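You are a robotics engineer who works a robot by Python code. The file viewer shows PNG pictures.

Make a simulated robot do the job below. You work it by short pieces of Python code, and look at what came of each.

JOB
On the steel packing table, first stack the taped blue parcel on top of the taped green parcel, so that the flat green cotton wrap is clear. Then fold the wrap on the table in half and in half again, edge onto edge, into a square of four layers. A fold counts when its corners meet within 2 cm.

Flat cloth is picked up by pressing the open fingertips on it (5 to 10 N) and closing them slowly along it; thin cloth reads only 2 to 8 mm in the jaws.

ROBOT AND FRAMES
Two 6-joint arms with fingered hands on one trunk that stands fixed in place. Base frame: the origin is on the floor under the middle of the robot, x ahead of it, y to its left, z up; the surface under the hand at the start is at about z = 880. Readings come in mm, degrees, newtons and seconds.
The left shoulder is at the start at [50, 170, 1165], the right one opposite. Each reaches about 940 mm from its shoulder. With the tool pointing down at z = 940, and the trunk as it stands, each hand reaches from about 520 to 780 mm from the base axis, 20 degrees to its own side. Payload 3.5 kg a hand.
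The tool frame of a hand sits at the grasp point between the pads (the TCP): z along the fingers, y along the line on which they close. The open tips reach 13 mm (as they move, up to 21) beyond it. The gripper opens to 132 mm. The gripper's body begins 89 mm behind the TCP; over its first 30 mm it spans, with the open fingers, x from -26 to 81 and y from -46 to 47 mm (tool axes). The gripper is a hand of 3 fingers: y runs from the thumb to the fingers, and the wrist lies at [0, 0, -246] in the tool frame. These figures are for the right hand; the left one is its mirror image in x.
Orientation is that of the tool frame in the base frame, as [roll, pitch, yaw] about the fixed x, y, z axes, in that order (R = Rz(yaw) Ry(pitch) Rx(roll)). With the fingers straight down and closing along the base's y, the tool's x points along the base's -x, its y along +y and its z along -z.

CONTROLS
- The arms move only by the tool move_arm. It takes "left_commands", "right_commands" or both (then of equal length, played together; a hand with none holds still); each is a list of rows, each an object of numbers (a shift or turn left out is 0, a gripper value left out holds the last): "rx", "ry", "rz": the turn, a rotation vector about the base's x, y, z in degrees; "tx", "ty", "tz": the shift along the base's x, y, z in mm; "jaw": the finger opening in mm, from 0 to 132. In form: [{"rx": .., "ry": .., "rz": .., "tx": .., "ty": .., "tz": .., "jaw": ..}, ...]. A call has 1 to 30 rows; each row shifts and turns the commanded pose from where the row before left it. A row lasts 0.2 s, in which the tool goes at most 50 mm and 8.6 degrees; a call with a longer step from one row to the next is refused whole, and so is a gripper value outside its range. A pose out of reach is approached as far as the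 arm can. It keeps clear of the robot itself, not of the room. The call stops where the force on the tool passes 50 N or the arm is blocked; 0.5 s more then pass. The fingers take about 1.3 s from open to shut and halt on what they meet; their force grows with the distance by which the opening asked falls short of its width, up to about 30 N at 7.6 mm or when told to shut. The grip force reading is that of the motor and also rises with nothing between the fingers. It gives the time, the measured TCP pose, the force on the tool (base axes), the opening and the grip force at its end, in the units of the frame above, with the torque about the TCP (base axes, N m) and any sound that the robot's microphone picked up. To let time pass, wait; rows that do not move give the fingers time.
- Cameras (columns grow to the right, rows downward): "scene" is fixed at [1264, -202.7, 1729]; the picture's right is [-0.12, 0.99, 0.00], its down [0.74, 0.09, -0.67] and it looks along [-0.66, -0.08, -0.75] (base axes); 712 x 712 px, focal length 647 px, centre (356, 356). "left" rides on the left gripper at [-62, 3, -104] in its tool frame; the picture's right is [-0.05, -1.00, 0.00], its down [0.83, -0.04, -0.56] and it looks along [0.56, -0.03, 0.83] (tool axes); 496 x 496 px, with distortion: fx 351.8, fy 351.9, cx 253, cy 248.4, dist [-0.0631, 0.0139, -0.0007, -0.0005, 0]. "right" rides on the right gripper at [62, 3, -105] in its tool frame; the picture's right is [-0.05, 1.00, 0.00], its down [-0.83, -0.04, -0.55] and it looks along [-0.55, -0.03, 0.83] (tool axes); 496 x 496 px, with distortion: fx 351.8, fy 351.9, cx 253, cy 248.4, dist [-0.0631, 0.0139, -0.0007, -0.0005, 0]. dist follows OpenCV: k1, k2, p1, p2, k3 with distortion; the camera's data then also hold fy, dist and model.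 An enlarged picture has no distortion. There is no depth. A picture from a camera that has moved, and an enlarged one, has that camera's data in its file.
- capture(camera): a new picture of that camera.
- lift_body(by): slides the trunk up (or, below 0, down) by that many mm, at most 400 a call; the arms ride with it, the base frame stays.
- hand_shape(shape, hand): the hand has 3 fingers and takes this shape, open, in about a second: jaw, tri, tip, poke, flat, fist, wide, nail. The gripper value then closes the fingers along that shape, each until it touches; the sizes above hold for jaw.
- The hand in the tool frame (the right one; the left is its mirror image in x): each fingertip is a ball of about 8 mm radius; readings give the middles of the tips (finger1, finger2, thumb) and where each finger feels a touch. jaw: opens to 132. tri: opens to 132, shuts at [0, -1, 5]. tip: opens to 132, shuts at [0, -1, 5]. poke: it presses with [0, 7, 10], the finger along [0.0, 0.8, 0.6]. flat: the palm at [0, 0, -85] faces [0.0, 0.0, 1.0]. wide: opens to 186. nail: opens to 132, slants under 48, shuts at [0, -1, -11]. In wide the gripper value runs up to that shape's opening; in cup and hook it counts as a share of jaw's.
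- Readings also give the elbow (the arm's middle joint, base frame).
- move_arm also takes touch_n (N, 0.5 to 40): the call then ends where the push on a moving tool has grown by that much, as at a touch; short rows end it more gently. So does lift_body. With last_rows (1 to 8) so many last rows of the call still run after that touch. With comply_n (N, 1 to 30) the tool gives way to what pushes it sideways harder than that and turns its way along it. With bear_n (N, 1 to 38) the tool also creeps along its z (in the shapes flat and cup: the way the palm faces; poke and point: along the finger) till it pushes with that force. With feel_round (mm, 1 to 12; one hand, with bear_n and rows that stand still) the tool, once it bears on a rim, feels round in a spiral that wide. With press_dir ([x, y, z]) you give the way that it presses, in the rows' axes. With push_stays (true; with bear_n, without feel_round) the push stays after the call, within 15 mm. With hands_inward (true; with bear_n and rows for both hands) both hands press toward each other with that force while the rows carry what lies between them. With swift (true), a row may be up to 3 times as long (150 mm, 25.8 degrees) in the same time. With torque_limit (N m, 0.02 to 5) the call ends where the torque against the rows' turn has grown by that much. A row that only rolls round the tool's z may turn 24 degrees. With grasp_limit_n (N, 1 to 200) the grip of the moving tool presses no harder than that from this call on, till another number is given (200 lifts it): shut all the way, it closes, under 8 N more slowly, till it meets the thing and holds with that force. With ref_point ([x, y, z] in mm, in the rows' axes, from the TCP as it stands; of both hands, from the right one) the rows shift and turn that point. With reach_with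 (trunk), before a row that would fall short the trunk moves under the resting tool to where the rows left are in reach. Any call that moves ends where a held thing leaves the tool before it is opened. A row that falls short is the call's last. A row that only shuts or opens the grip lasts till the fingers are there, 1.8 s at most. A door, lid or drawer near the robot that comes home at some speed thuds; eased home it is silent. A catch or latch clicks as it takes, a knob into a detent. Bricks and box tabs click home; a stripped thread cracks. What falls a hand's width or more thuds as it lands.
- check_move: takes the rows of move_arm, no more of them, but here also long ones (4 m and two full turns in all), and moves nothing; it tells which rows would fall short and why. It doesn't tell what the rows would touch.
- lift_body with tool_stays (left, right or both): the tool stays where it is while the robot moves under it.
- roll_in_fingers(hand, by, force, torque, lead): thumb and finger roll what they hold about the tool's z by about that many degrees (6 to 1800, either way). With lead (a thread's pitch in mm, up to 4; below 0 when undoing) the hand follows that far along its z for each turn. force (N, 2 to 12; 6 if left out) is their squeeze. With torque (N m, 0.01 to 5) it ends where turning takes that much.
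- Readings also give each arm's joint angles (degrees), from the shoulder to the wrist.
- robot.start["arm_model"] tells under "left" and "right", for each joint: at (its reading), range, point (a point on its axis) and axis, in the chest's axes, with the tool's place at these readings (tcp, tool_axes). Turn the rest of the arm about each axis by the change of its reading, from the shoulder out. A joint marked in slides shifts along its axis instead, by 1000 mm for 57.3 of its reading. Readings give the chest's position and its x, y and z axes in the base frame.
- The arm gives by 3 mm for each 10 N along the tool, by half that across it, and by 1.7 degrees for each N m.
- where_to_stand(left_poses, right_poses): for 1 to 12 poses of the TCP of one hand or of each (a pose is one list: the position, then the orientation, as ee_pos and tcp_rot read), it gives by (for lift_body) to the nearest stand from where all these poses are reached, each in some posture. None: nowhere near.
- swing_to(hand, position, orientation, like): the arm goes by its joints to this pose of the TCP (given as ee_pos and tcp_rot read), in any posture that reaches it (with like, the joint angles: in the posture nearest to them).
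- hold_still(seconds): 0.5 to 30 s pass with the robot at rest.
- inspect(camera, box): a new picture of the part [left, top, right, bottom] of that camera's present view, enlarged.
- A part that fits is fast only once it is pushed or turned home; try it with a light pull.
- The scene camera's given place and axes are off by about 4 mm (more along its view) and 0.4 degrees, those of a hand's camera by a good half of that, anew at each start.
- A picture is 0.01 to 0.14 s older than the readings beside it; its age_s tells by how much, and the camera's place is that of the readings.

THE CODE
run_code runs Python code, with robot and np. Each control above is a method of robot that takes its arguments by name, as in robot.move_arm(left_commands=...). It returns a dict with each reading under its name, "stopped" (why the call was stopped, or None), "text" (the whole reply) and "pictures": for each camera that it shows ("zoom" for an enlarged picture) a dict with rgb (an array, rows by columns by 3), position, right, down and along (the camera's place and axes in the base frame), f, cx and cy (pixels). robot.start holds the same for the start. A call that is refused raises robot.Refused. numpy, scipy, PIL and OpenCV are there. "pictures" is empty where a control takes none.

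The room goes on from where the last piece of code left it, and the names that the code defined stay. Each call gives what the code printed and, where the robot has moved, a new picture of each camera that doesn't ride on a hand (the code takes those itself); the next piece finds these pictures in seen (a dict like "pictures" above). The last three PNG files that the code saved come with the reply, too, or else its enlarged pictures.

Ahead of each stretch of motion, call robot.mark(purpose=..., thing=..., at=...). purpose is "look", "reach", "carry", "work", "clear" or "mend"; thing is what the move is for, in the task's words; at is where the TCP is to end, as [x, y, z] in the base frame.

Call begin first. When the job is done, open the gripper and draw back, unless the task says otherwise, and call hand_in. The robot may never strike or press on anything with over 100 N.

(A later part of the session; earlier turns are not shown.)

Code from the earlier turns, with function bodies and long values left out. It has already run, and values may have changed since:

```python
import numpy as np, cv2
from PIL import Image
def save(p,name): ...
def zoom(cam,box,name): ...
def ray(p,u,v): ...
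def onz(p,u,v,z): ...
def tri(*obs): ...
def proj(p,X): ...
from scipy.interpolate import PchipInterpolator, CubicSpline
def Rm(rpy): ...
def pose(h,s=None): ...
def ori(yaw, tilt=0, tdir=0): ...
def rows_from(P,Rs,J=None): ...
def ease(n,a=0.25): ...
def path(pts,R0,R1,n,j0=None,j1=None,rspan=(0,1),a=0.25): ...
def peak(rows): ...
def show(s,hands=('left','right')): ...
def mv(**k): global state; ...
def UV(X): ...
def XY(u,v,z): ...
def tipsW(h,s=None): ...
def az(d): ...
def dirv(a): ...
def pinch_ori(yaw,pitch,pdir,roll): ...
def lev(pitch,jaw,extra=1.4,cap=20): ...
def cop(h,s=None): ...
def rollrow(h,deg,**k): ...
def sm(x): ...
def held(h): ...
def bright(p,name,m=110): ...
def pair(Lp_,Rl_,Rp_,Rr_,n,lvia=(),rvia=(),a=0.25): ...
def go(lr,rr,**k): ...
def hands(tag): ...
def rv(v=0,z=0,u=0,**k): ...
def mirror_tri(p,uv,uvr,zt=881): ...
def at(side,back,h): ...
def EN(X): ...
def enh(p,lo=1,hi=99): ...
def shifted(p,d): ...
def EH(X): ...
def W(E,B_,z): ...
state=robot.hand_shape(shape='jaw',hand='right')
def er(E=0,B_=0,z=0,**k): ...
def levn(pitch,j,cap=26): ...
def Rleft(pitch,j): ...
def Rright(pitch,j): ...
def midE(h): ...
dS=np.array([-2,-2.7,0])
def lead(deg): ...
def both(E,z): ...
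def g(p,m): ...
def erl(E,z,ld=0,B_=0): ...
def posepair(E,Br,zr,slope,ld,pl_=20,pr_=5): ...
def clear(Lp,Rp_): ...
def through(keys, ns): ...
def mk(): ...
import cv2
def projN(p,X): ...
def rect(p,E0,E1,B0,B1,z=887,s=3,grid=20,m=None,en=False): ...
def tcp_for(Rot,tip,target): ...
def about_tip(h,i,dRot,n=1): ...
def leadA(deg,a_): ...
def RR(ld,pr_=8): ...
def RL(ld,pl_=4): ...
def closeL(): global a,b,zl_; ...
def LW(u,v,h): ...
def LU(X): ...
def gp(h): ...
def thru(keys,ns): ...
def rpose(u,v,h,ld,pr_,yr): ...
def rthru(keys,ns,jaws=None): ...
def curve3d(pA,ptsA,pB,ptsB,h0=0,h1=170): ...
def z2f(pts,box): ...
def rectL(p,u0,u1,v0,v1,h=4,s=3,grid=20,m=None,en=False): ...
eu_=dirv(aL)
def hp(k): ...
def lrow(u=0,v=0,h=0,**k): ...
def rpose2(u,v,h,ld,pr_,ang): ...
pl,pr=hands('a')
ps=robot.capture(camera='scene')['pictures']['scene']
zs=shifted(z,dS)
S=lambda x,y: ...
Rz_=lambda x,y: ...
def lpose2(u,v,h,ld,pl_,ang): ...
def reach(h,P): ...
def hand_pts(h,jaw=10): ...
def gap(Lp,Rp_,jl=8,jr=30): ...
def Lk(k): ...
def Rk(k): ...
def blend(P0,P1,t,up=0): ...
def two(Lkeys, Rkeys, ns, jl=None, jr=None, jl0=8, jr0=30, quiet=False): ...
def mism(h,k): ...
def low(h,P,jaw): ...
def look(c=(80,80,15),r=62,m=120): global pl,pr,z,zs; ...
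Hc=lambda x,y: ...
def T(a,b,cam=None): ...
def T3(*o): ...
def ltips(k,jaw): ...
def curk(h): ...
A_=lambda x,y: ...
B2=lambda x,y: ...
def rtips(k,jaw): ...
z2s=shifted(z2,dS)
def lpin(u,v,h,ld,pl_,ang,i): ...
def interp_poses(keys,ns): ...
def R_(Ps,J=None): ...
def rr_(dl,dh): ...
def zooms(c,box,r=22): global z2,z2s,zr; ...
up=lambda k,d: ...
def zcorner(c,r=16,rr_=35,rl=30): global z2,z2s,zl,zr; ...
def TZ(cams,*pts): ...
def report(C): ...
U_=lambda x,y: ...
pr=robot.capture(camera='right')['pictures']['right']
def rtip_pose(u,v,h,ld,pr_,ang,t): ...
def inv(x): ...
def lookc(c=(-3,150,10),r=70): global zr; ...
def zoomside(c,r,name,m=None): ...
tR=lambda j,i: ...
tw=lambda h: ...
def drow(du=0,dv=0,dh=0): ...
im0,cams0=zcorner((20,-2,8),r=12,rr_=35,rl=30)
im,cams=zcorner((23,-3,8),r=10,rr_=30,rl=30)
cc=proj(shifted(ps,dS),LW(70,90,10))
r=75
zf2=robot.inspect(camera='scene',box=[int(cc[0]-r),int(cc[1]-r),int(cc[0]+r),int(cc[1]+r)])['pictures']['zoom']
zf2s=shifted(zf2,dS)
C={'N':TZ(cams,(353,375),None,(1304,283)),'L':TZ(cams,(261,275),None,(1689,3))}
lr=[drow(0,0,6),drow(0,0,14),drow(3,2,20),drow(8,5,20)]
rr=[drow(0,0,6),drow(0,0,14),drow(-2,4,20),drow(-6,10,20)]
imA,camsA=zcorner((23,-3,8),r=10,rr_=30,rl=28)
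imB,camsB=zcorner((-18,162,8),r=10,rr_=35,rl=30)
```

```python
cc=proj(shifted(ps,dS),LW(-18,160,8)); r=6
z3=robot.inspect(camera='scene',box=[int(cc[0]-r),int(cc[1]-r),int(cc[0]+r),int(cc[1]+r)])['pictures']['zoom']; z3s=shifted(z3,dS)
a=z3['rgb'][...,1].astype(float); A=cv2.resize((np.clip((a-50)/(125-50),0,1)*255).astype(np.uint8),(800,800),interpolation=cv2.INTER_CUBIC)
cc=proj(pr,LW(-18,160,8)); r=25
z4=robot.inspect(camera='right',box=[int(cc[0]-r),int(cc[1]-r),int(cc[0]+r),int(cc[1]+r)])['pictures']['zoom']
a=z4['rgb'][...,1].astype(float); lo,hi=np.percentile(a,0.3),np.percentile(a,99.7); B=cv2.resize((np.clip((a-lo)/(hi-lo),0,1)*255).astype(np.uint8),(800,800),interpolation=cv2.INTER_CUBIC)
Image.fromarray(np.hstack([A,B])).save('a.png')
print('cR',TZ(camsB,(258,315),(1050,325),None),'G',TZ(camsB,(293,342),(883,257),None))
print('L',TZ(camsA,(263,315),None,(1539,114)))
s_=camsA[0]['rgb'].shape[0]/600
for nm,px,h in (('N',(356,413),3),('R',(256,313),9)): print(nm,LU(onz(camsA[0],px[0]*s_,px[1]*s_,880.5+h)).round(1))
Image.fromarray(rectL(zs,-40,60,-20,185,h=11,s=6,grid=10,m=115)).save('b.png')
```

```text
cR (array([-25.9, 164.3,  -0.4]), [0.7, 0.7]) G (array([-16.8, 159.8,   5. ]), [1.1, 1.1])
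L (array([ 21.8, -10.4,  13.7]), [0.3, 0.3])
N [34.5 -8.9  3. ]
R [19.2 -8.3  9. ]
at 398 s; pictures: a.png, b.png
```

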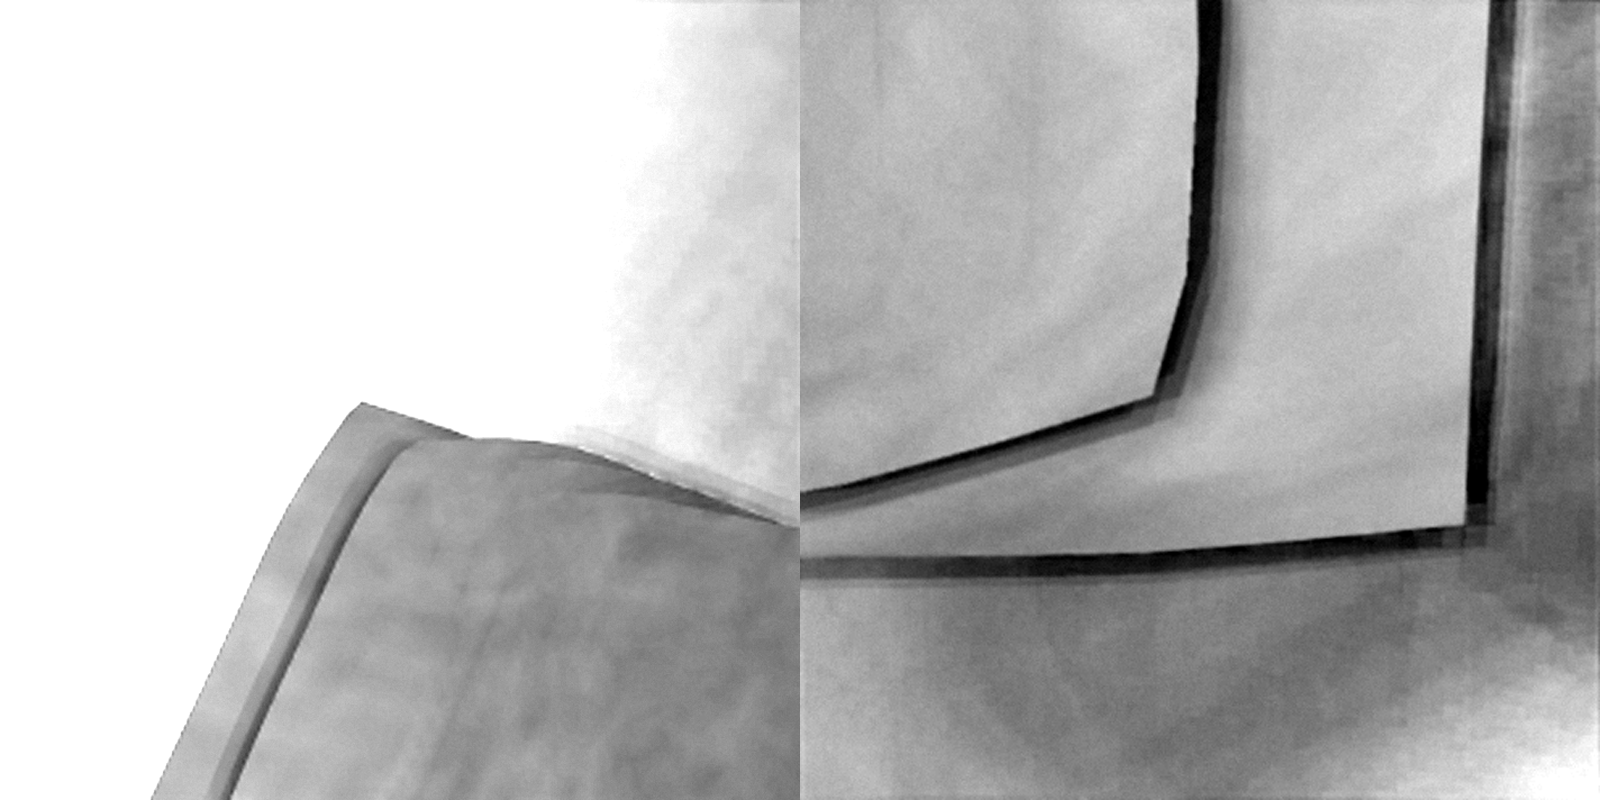

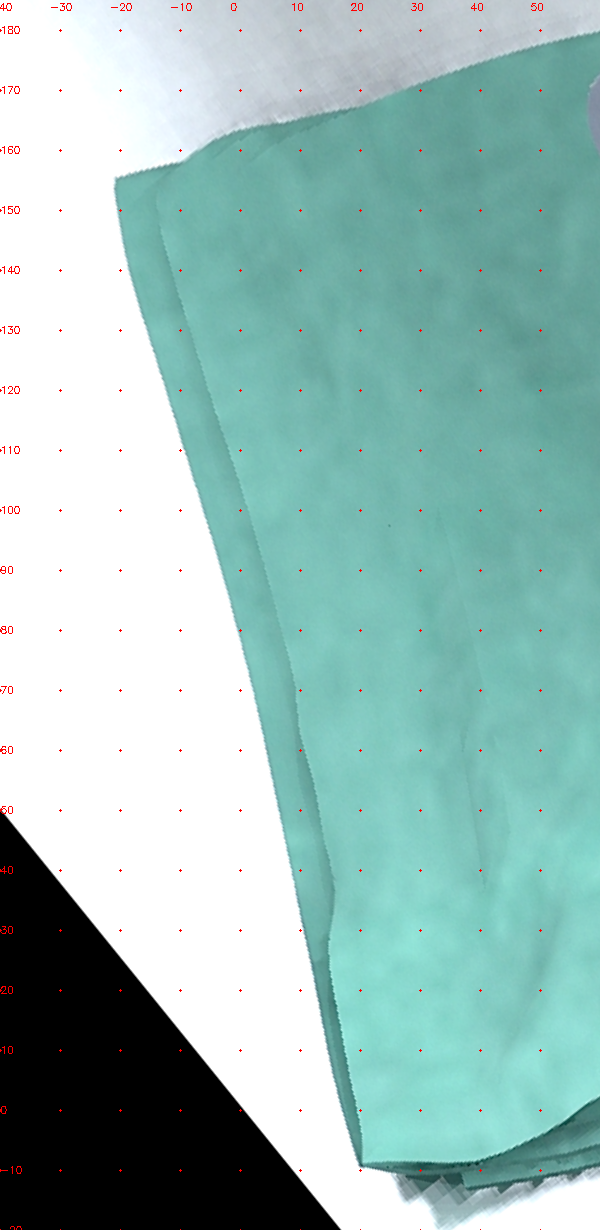

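```python
X,e=tri((pr,107/1.6,177/1.6),(pl,(1326-794)/1.6,706/1.6)); print('inner corner',LU(X).round(1),X.round(1),e)
E=[onz(pr,x/1.6,y/1.6,880.5) for x,y in ((175,180),(300,242),(460,320))]+[onz(pl,(x-794)/1.6,y/1.6,880.5) for x,y in ((1100,727),(1270,691),(1385,663))]
print([LU(p)[:2].round(0) for p in E],[p[:2].round(0) for p in E])
cc=proj(shifted(ps,dS),LW(30,-7,8)); r=6
z3=robot.inspect(camera='scene',box=[int(cc[0]-r),int(cc[1]-r),int(cc[0]+r),int(cc[1]+r)])['pictures']['zoom']; z3s=shifted(z3,dS)
a=z3['rgb'][...,1].astype(float); Image.fromarray(cv2.resize((np.clip((a-10)/(110-10),0,1)**0.7*255).astype(np.uint8),(1200,1200),interpolation=cv2.INTER_CUBIC)).save('a.png')
z5=robot.inspect(camera='left',box=[280,390,390,490])['pictures']['zoom']; Image.fromarray(g(z5,170)).save('b.png')
```

```text
inner corner [139.9 200.4  19.6] [564.2 -82.4 900.1] [2.3, 2.3]
[array([128., 211.]), array([ 73., 227.]), array([  4., 245.]), array([222., 173.]), array([156., 195.]), array([107., 211.])] [array([549., -87.]), array([ 507., -126.]), array([ 456., -175.]), array([630., -26.]), array([577., -71.]), array([ 538., -105.])]
at 398 s; pictures: a.png, b.png
```

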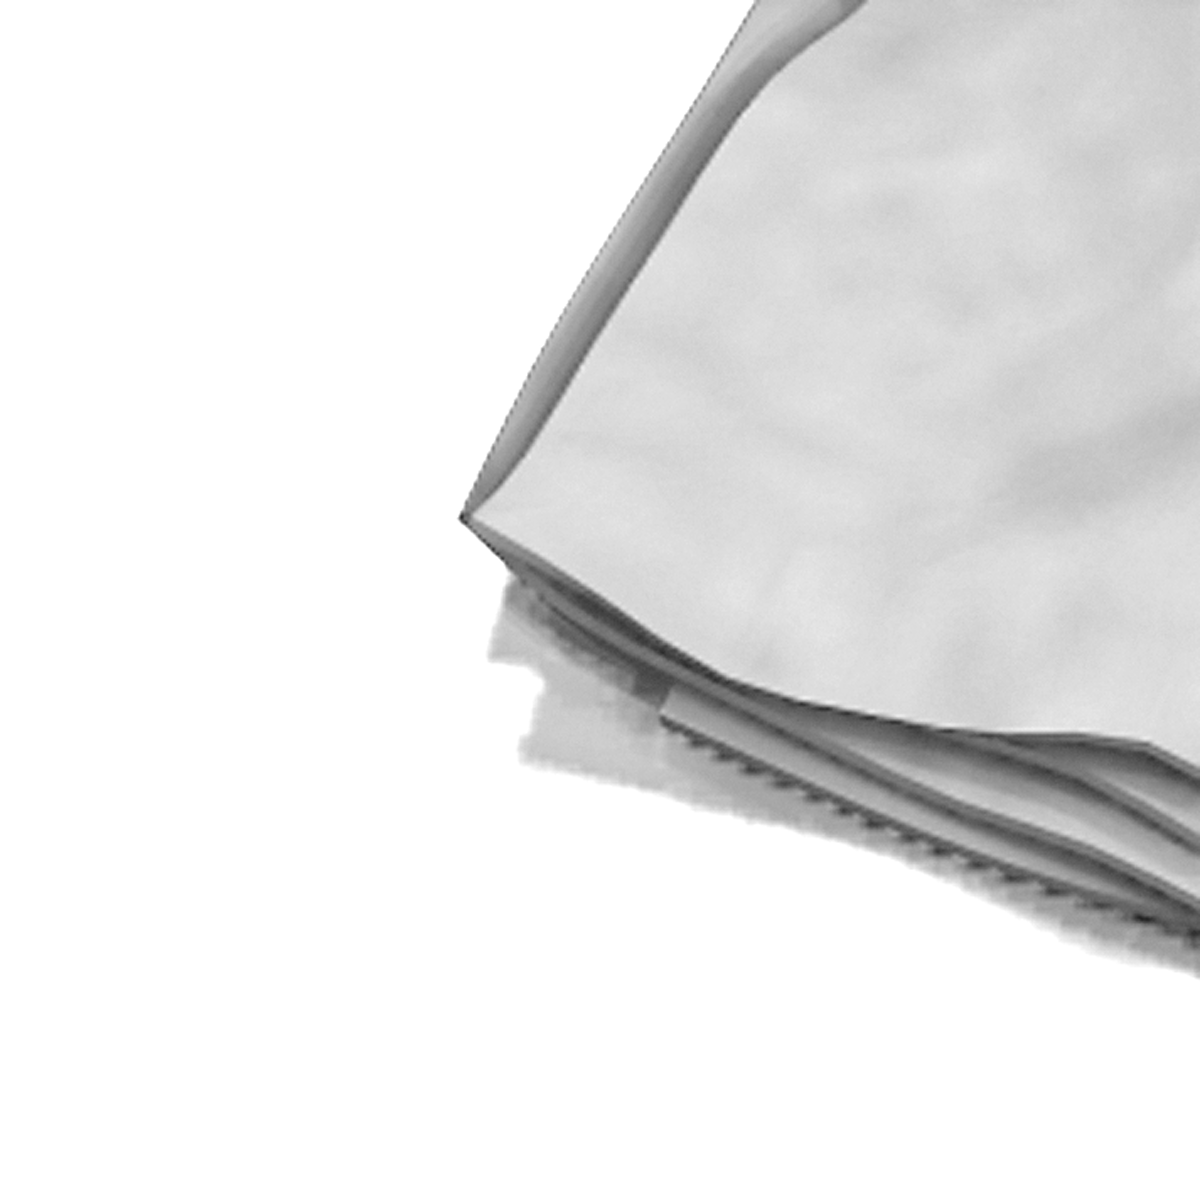

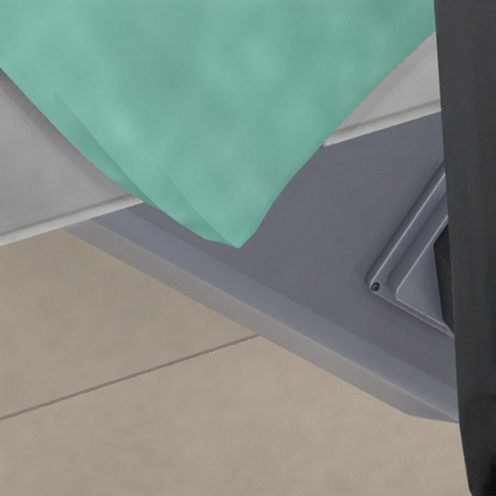

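```python
a=cams0[1]['rgb'][...,1].astype(float); print(LU(cams0[1]['position']))
lo,hi=np.percentile(a,0.2),np.percentile(a,45)
Image.fromarray(cv2.resize((np.clip((a-lo)/(hi-lo),0,1)*255).astype(np.uint8),(1400,1400),interpolation=cv2.INTER_CUBIC)[250:1200]).save('a.png')
for k in ((-120,20,70,0,35,-60),(-110,-10,60,10,40,-45),(-130,30,50,0,50,-60)):
    P=Rk(k); cam=P[0]+P[1].apply([62,3,-105]); d=P[1].inv().apply(LW(22,-4,11)-cam)
    x=d@[-0.05,1,0]; y=d@[-0.83,-0.04,-0.55]; z_=d@[-0.55,-0.03,0.83]
    print(k,P[0].round(),LU(cam).round(),(253+352*x/z_).round(),(248+352*y/z_).round(),reach('right',P),low('right',P,100))
```

```text
[ 16.1 -30.  124.9]
(-120, 20, 70, 0, 35, -60) [ 584. -400.  953.] [-219.  -35.  123.] 130.0 222.0 648 (54.3, [12.0, 58.0, 4.0])
(-110, -10, 60, 10, 40, -45) [ 615. -407.  943.] [-199.  -86.  102.] 140.0 192.0 697 (33.8, [12.0, 58.0, 4.0])
(-130, 30, 50, 0, 50, -60) [ 571. -404.  932.] [-237.  -30.   72.] 106.0 206.0 671 (32.2, [12.0, 58.0, 4.0])
at 398 s; pictures: a.png
```

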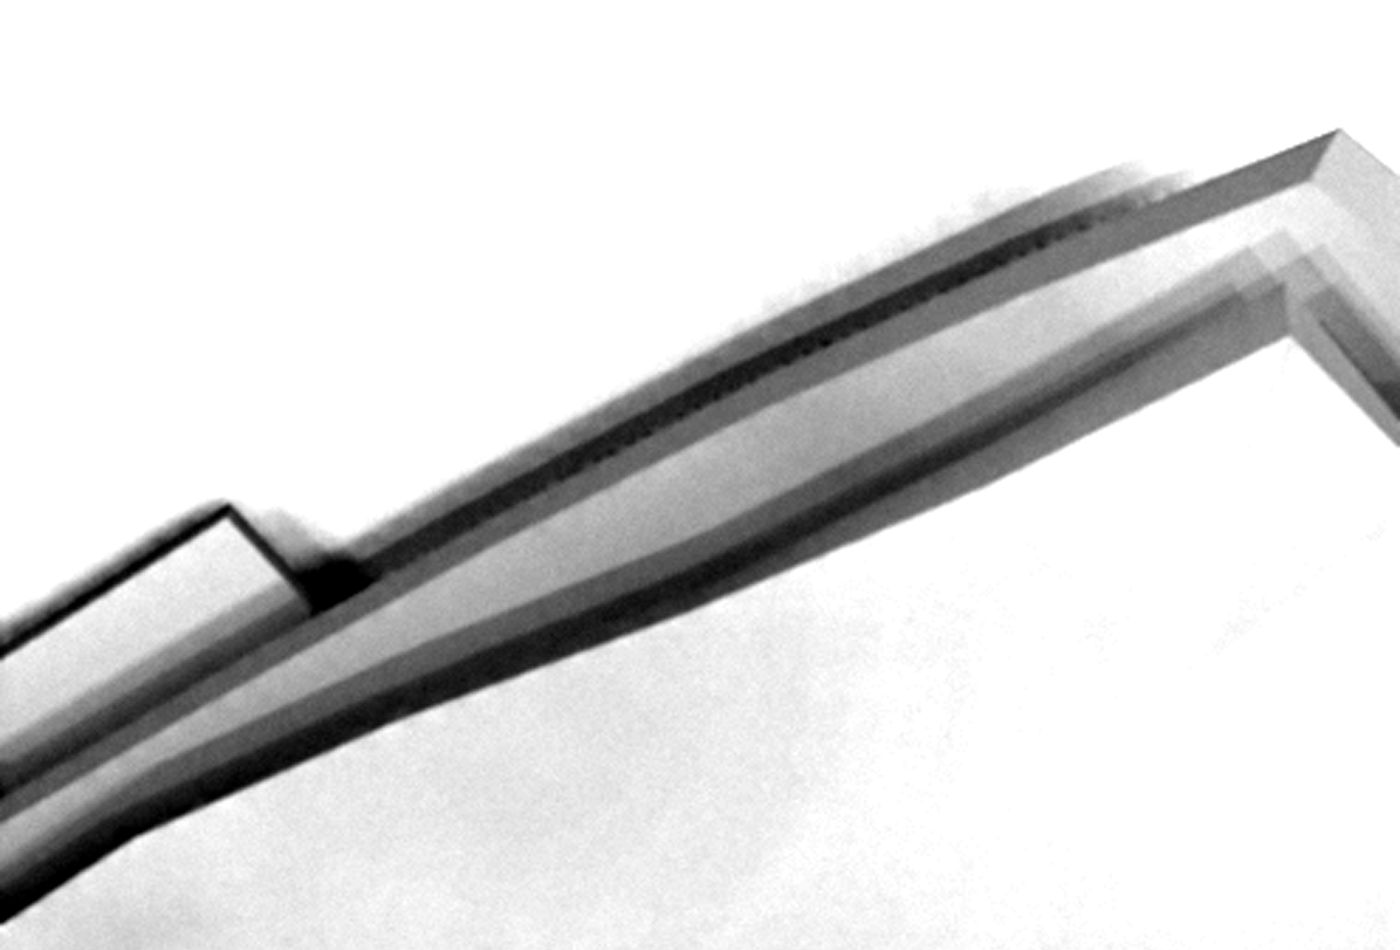

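```python
sc=shifted(robot.capture(camera='scene')['pictures']['scene'],dS)
zp=robot.inspect(camera='scene',box=[85,245,240,400])['pictures']['zoom']; Image.fromarray(g(zp,200)).save('a.png')
top=[onz(sc,x,y,960) for x,y in ((95,302),(147,267),(225,303),(177,343))]; bot=[onz(sc,x,y,880.5) for x,y in ((186,377),(228,338),(101,335))]
print([p.round() for p in top],[p.round() for p in bot])
from matplotlib.path import Path as _P
```

```text
[array([ 507., -746.,  960.]), array([ 407., -687.,  960.]), array([ 483., -523.,  960.]), array([ 584., -576.,  960.])] [array([ 590., -576.,  880.]), array([ 492., -527.,  880.]), array([ 511., -758.,  881.])]
Traceback (most recent call last):
  File "code262", line 5, in <module>
    from matplotlib.path import Path as _P
ModuleNotFoundError: No module named 'matplotlib'
at 398 s; pictures: a.png
```

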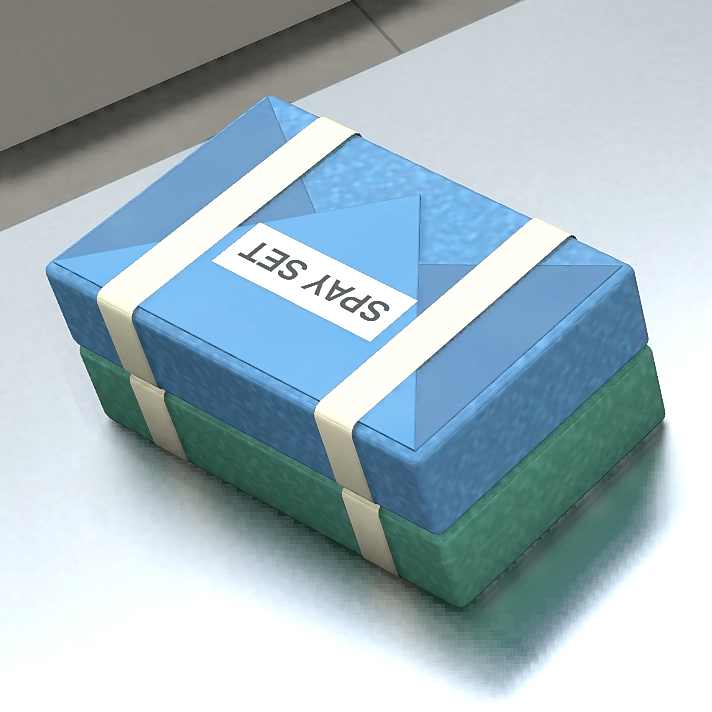

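```python
k0=curk('right'); l0=curk('left'); print(k0,l0)
RK=[k0,(-45,110,80,10,32,-28),(-48,15,31,0,51,-60)]
LK=[l0,(175,110,150,-7,18,-12),(185,170,200,-3,8,10)]
n=12
jr=[40+(132-40)*min(1,(i+1)/9) for i in range(n)]; jl=[3+(132-3)*min(1,(i+1)/9) for i in range(n)]
lr,rr=two(LK,RK,[6,6],jl,jr,132,132)
f=PchipInterpolator([0,6,12],np.array(RK,float)); Ps=[Rk(f(t)) for t in range(13)]
print([low('right',P,j)[0] for P,j in zip(Ps[1:],jr)])
poly=np.array([[511,-758],[407,-690],[486,-523],[592,-574]],np.float32)
def pd(P):
    A=hand_pts('right',132); a=P[0]+P[1].apply(A[:,:3]); return min(np.hypot(max(0,-cv2.pointPolygonTest(poly,(float(q[0]),float(q[1])),True)),max(0,q[2]-962))-r_ for q,r_ in zip(a,A[:,3]))
print([round(pd(P)) for P in Ps], Lk(LK[-1])[0].round())
print(max(np.linalg.norm([r.get(k,0) for k in('rx','ry','rz')]) for r in rr+lr), max(np.linalg.norm([r.get(k,0) for k in('tx','ty','tz')]) for r in lr+rr))
print(robot.check_move(left_commands=lr,right_commands=rr)['text'])
```

```text
(np.float64(-1.9), np.float64(186.3), np.float64(83.6), np.float64(21.1), np.float64(13.8), np.float64(5.1)) (np.float64(139.4), np.float64(44.2), np.float64(81.6), np.float64(-9.8), np.float64(26.4), np.float64(-26.5))
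clear 301 gap (39, (0, -74, 4), (0, -75, -11)) reach 654 684
[60.8, 59.3, 58.0, 56.8, 55.8, 54.9, 52.6, 47.7, 40.8, 32.6, 23.2, 13.0]
[211, 199, 186, 175, 165, 157, 151, 139, 125, 112, 101, 89, 63] [ 608.  -57. 1082.]
6.330299776189205 20.8801503822352
every row is in reach
left fingertips at the last pose, as now bent (base frame): [[624.0, -53.0, 1077.0], [602.0, -45.0, 1074.0], [605.0, -68.0, 1078.0]]
right fingertips at the last pose, as now bent (base frame): [[597.0, -345.0, 901.0], [599.0, -331.0, 920.0], [655.0, -341.0, 911.0]]
at 398 s; pictures: scene
```

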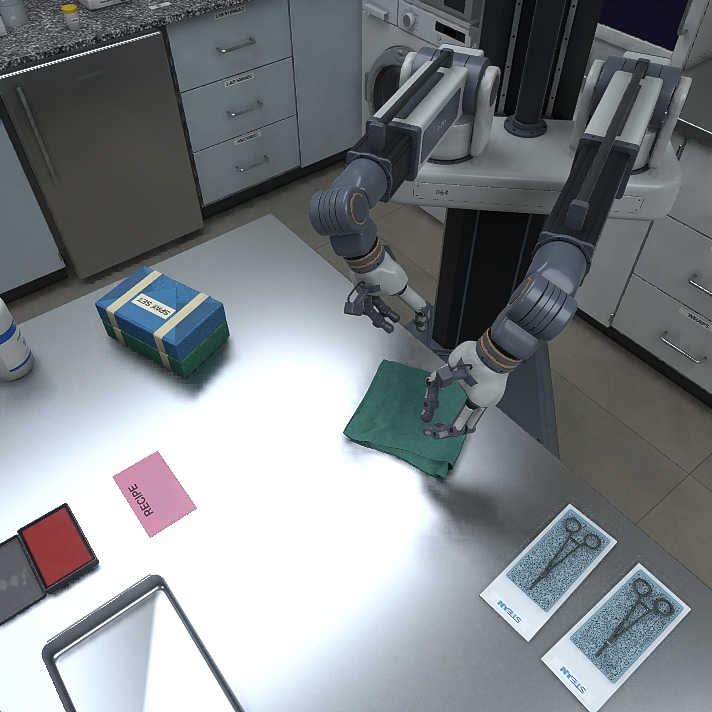

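```python
robot.mark(purpose='look',thing='green cotton wrap: the corner hidden between the layers',at=[float(x) for x in Ps[-1][0]])
mv(left_commands=lr,right_commands=rr); print(state['stopped'],state['right_wrist_force'],state['left_wrist_force'],state['right_opening'],state['left_opening'])
print(tw('right'))
look((85,90,10),72)
cc=proj(pr,LW(24,2,9)); r=42
zq=robot.inspect(camera='right',box=[int(cc[0]-r),int(cc[1]-r),int(cc[0]+r),int(cc[1]+r)])['pictures']['zoom']
Image.fromarray(cv2.resize(g(zq,130),(1200,1200),interpolation=cv2.INTER_CUBIC)[::-1,::-1][250:950]).save('c.png'); print(LU(pr['position']))
```

```text
None [-0.8, -0.2, 0.3] [1.1, -0.3, 0.4] 131.5 131.6
[array([-89.8,  74.5,  19.1]), array([-76.9,  81.8,  38.1]), array([ -9.9, -51.1,  29.8])]
[-155.8  -46.3   49.6]
at 401 s; pictures: scene, b.png, a.png, c.png
```

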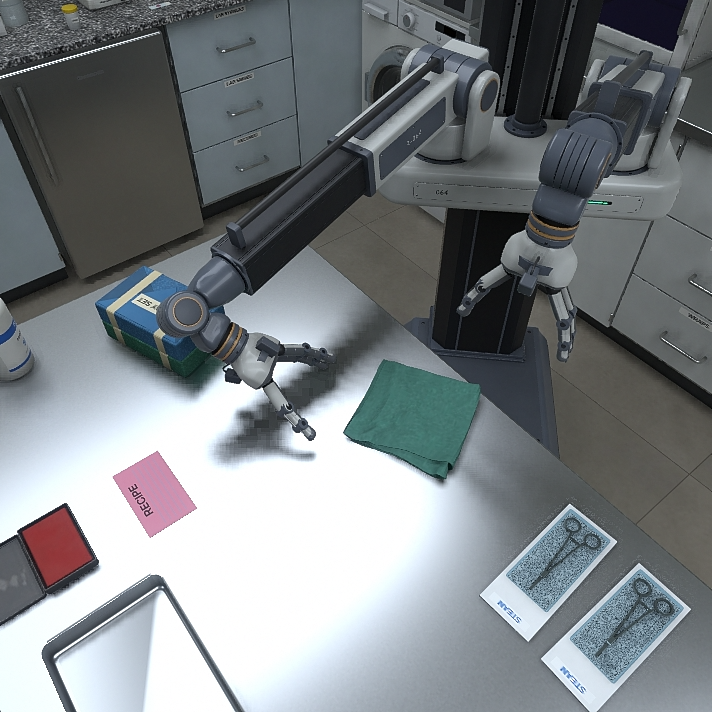

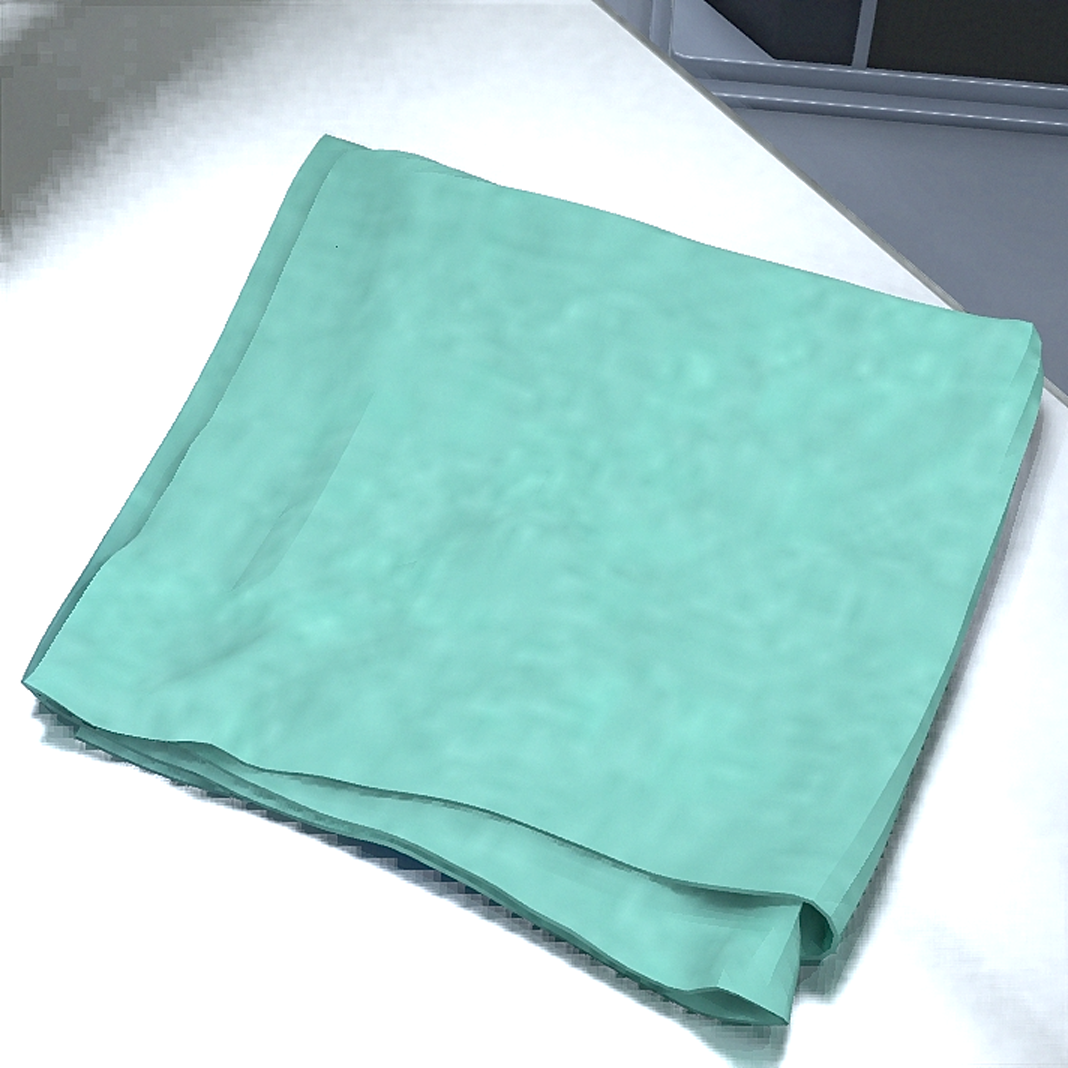

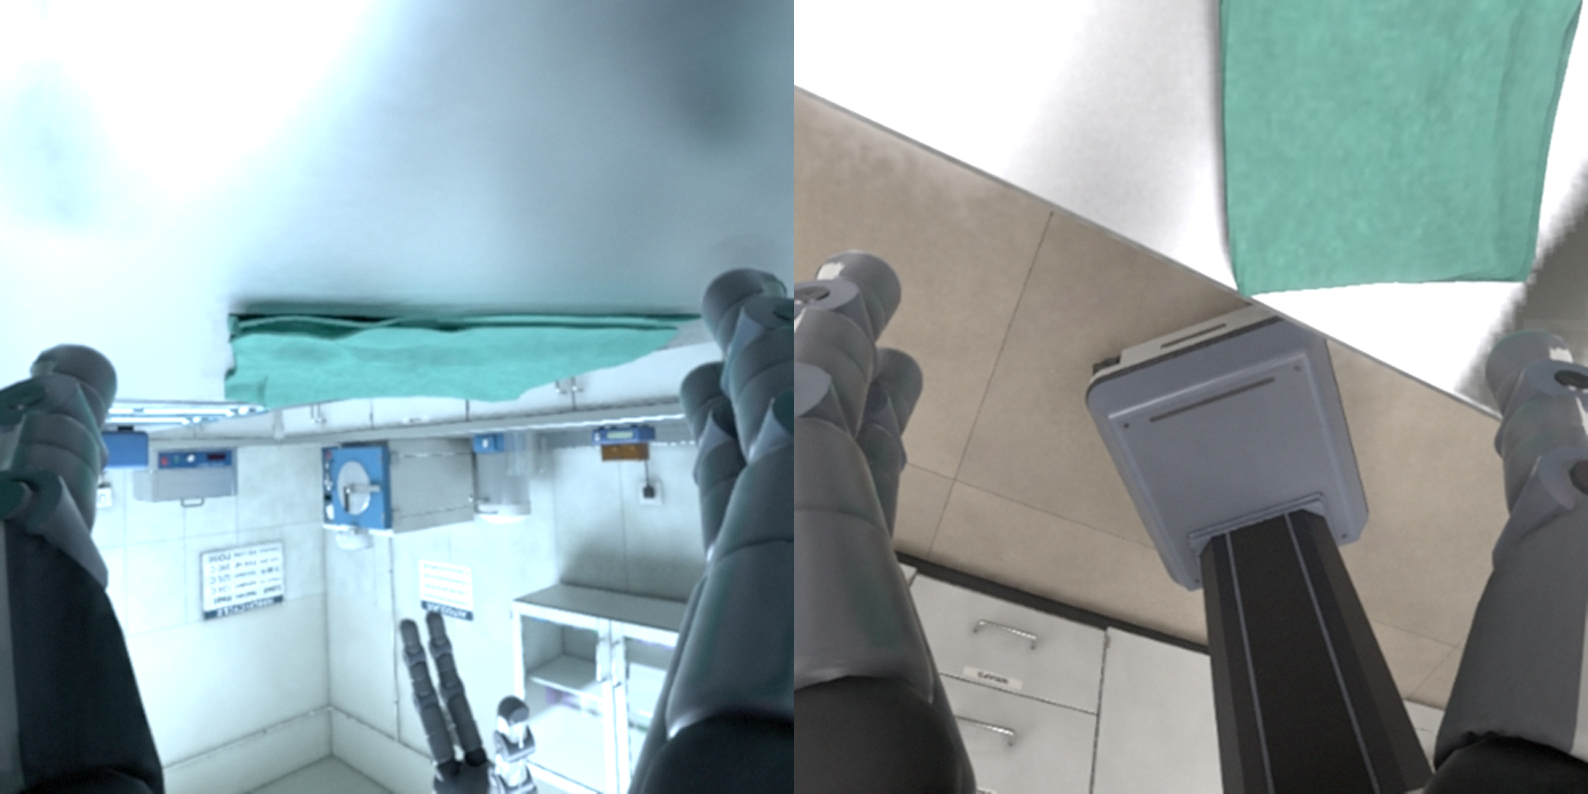

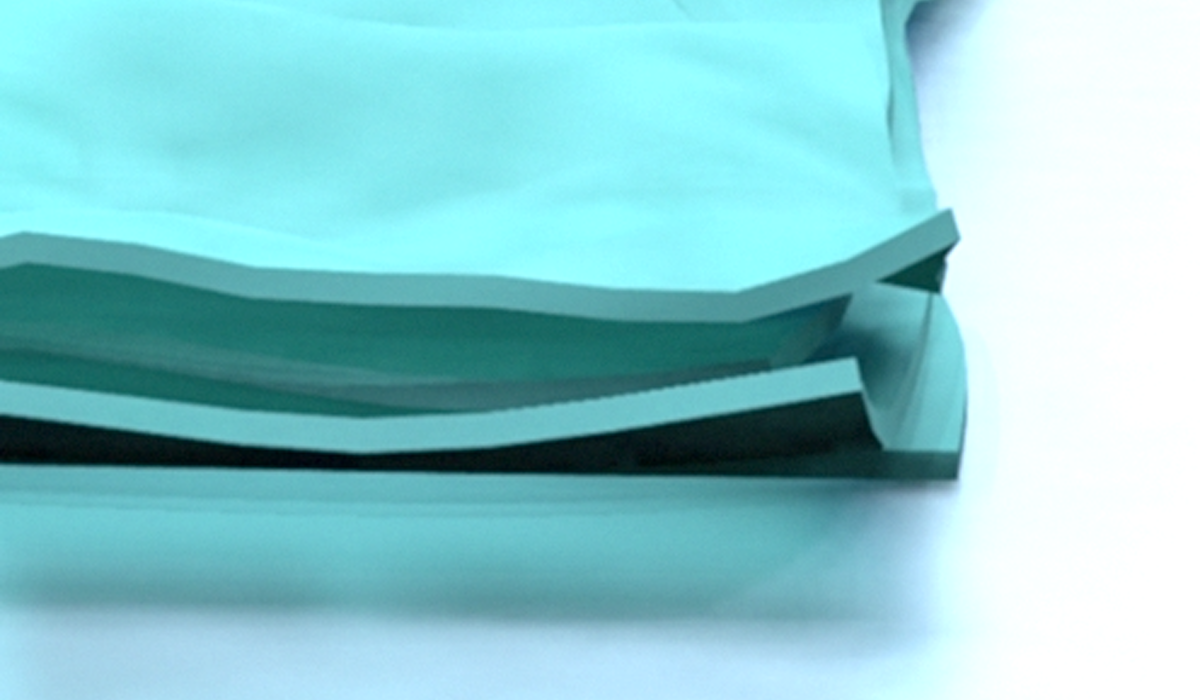

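```python
s_=zq['rgb'].shape[0]/1200
unz=lambda x,y:((1199-x+.5)*s_-.5,(1199-(y+250)+.5)*s_-.5)
imA,camsA=zcorner((26,-6,8),r=10,rr_=30,rl=28)
side=zq
k0=curk('right'); RK=[k0,(-58,35,100,0,42,-52),(-70,90,200,0,22,-40)]
lr,rr=two(None,RK,[4,5],None,None,132,132)
f=PchipInterpolator([0,4,9],np.array(RK,float)); Ps=[Rk(f(t)) for t in range(10)]
print([round(pd(P)) for P in Ps],[low('right',P,132)[0] for P in Ps],Ps[-1][0].round())
c=robot.check_move(right_commands=rr)['text']; print(c)
if 'every row is in reach' in c and min(pd(P) for P in Ps)>50:
    robot.mark(purpose='clear',thing='green cotton wrap',at=[float(x) for x in Ps[-1][0]])
    mv(right_commands=rr); print(state['stopped'],state['right_opening'],state['left_opening'],state['right_ee_pos'],state['left_ee_pos'])
    look((85,90,10),75)
    imF,camsF=zcorner((26,-6,8),r=10,rr_=30,rl=28); imG,camsG=zcorner((-18,160,8),r=10,rr_=30,rl=28)
    Image.fromarray(np.hstack([imA[:,:600],imF[:,:600],imG[:,:600]])).save('c.png')
```

```text
clear 347 gap (149, (0, -74, 4), (0, -74, 4)) reach 588 686
[61, 84, 85, 92, 104, 120, 141, 165, 180, 192] [12.5, 29.2, 46.6, 64.6, 83.2, 102.5, 122.5, 143.2, 164.5, 186.6] [ 551. -320. 1083.]
right hand would fall short: row 6, 7, 9 (row 6: joint 5 at its end (1 is at the shoulder); short by 12.0 mm and 2.0 degrees; the last pose is in reach with the trunk moved by 50.0 mm; with reach_with the robot looks for a place from which the rows are in reach)
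right fingertips at the last pose, as now bent (base frame): [[483.0, -353.0, 1076.0], [476.0, -332.0, 1085.0], [621.0, -295.0, 1081.0]]
at 401 s; pictures: scene, 1034_zoom.png, 1035_zoom.png, 1036_zoom.png
```

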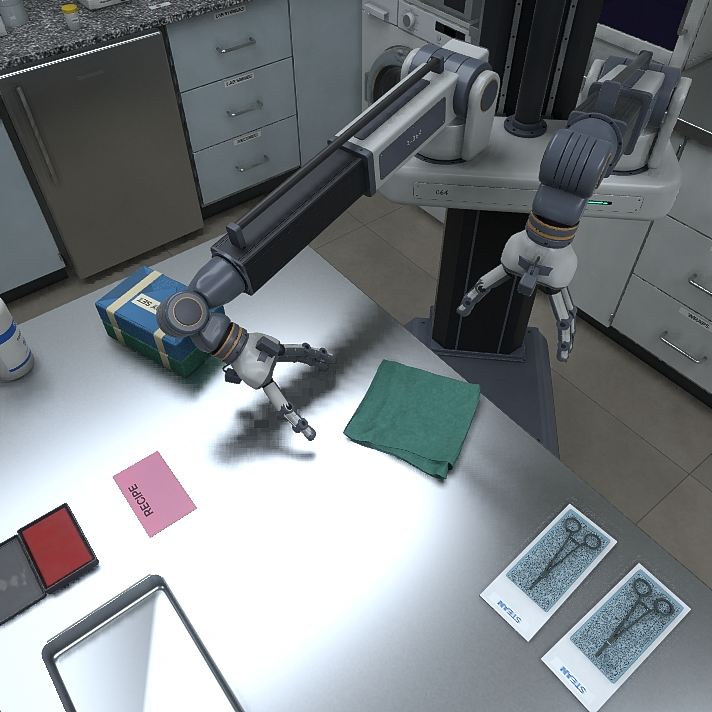

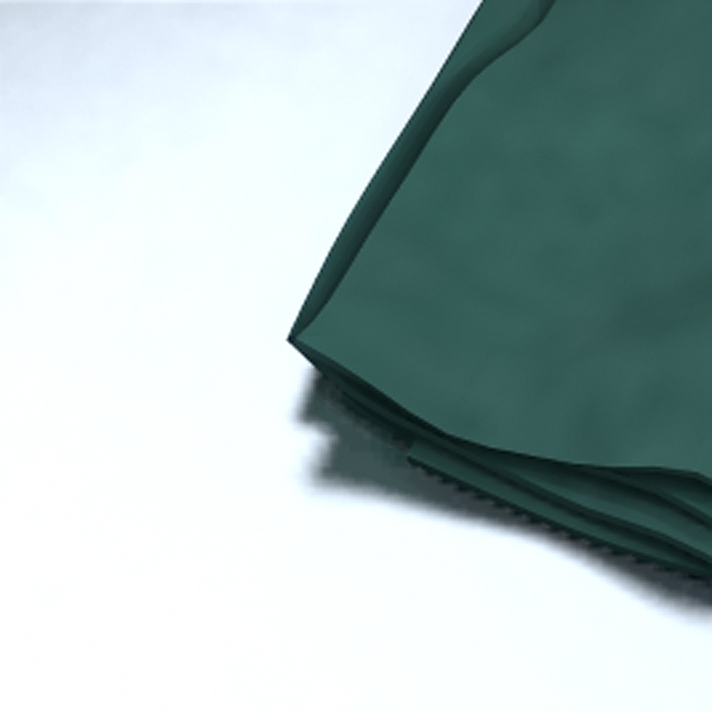

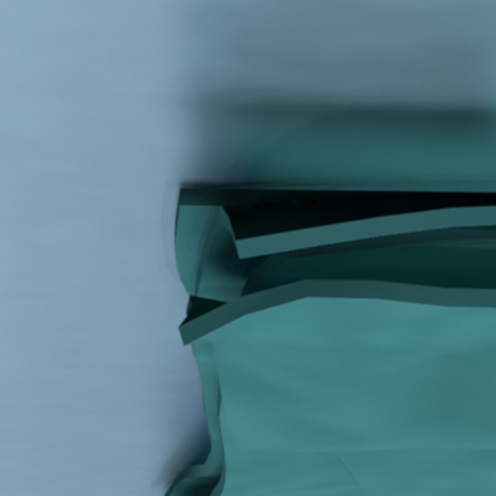

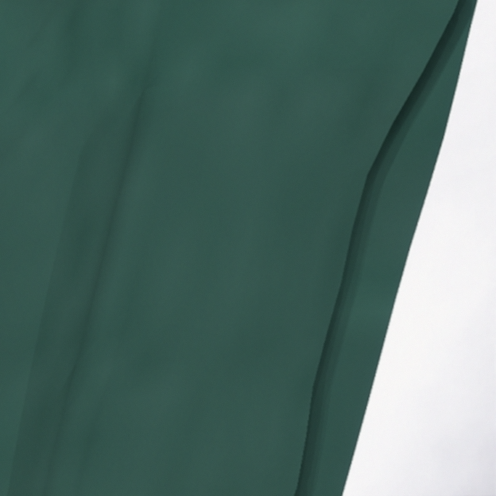

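```python
Cf={}
for nm,a,b in (('N',(408,459),(180,195)),('R',(289,340),(238,248)),('L',(297,341),(182,336))):
    X,e=tri((camsA[0],*a),(camsA[1],*b)); Cf[nm]=(LU(X).round(1),e)
report(Cf)
o,d=ray(side,*unz(770,365))
for u_ in (20,24,28,32):
    t=(u_-LU(o)[0])/(d@eu_); X=LU(o+d*t); print('F?',X.round(1),{k:round(float(np.linalg.norm(X-v[0])),1) for k,v in Cf.items()})
for RK in ([k0,(-60,25,95,0,32,-50),(-80,55,180,0,6,-40)],[k0,(-60,20,90,0,28,-48),(-85,40,170,0,2,-35)]):
    lr,rr=two(None,RK,[4,5],None,None,132,132)
    f=PchipInterpolator([0,4,9],np.array(RK,float)); Ps=[Rk(f(t)) for t in range(10)]
    print([round(pd(P)) for P in Ps],[low('right',P,132)[0] for P in Ps],Ps[-1][0].round(),max(np.linalg.norm([r.get(k,0) for k in('rx','ry','rz')]) for r in rr))
    try: c=robot.check_move(right_commands=rr)['text']; print(c)
    except Exception as ex: print(ex); continue
    if 'every row is in reach' in c and min(pd(P) for P in Ps)>50 and max(np.linalg.norm([r.get(k,0) for k in('rx','ry','rz')]) for r in rr)<8.6:
        robot.mark(purpose='clear',thing='green cotton wrap',at=[float(x) for x in Ps[-1][0]])
        mv(right_commands=rr); print(state['stopped'],state['right_opening'],state['left_opening'],state['right_ee_pos'],state['left_ee_pos'])
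        look((85,90,10),75)
        imF,camsF=zcorner((26,-6,8),r=10,rr_=30,rl=28); imG,camsG=zcorner((-18,160,8),r=10,rr_=30,rl=28)
        Image.fromarray(np.hstack([imA[:,:600],imF[:,:600],imG[:,:600]])).save('c.png')
        break
```

```text
N (array([34.6, -8.9,  2.8]), [0.1, 0.1])
R (array([19.5, -8.6,  9.5]), [0.0, 0.0])
L (array([ 22.6, -11.2,  14.6]), [0.2, 0.2])
{'NR': 16.5, 'NL': 17.0, 'RL': 6.5}
F? [20.  -5.4  9.6] {'N': 16.5, 'R': 3.2, 'L': 8.1}
F? [24.  -4.5  8.6] {'N': 12.9, 'R': 6.1, 'L': 9.1}
F? [28.  -3.6  7.7] {'N': 9.8, 'R': 10.0, 'L': 11.6}
F? [32.  -2.7  6.8] {'N': 7.9, 'R': 14.1, 'L': 14.9}
clear 320 gap (183, (0, -74, 4), (0, -74, 4)) reach 588 686
[61, 86, 91, 102, 118, 137, 149, 151, 155, 161] [12.5, 28.9, 45.6, 62.6, 79.8, 97.3, 115.1, 133.0, 151.3, 169.8] [ 575. -346. 1063.] 5.665096560400639
every row is in reach
right fingertips at the last pose, as now bent (base frame): [[509.0, -381.0, 1059.0], [501.0, -359.0, 1061.0], [646.0, -322.0, 1060.0]]
None 131.5 131.6 [576.4, -347.4, 1064.6] [608.1, -57.2, 1081.7]
at 403 s; pictures: scene, b.png, a.png, c.png
```

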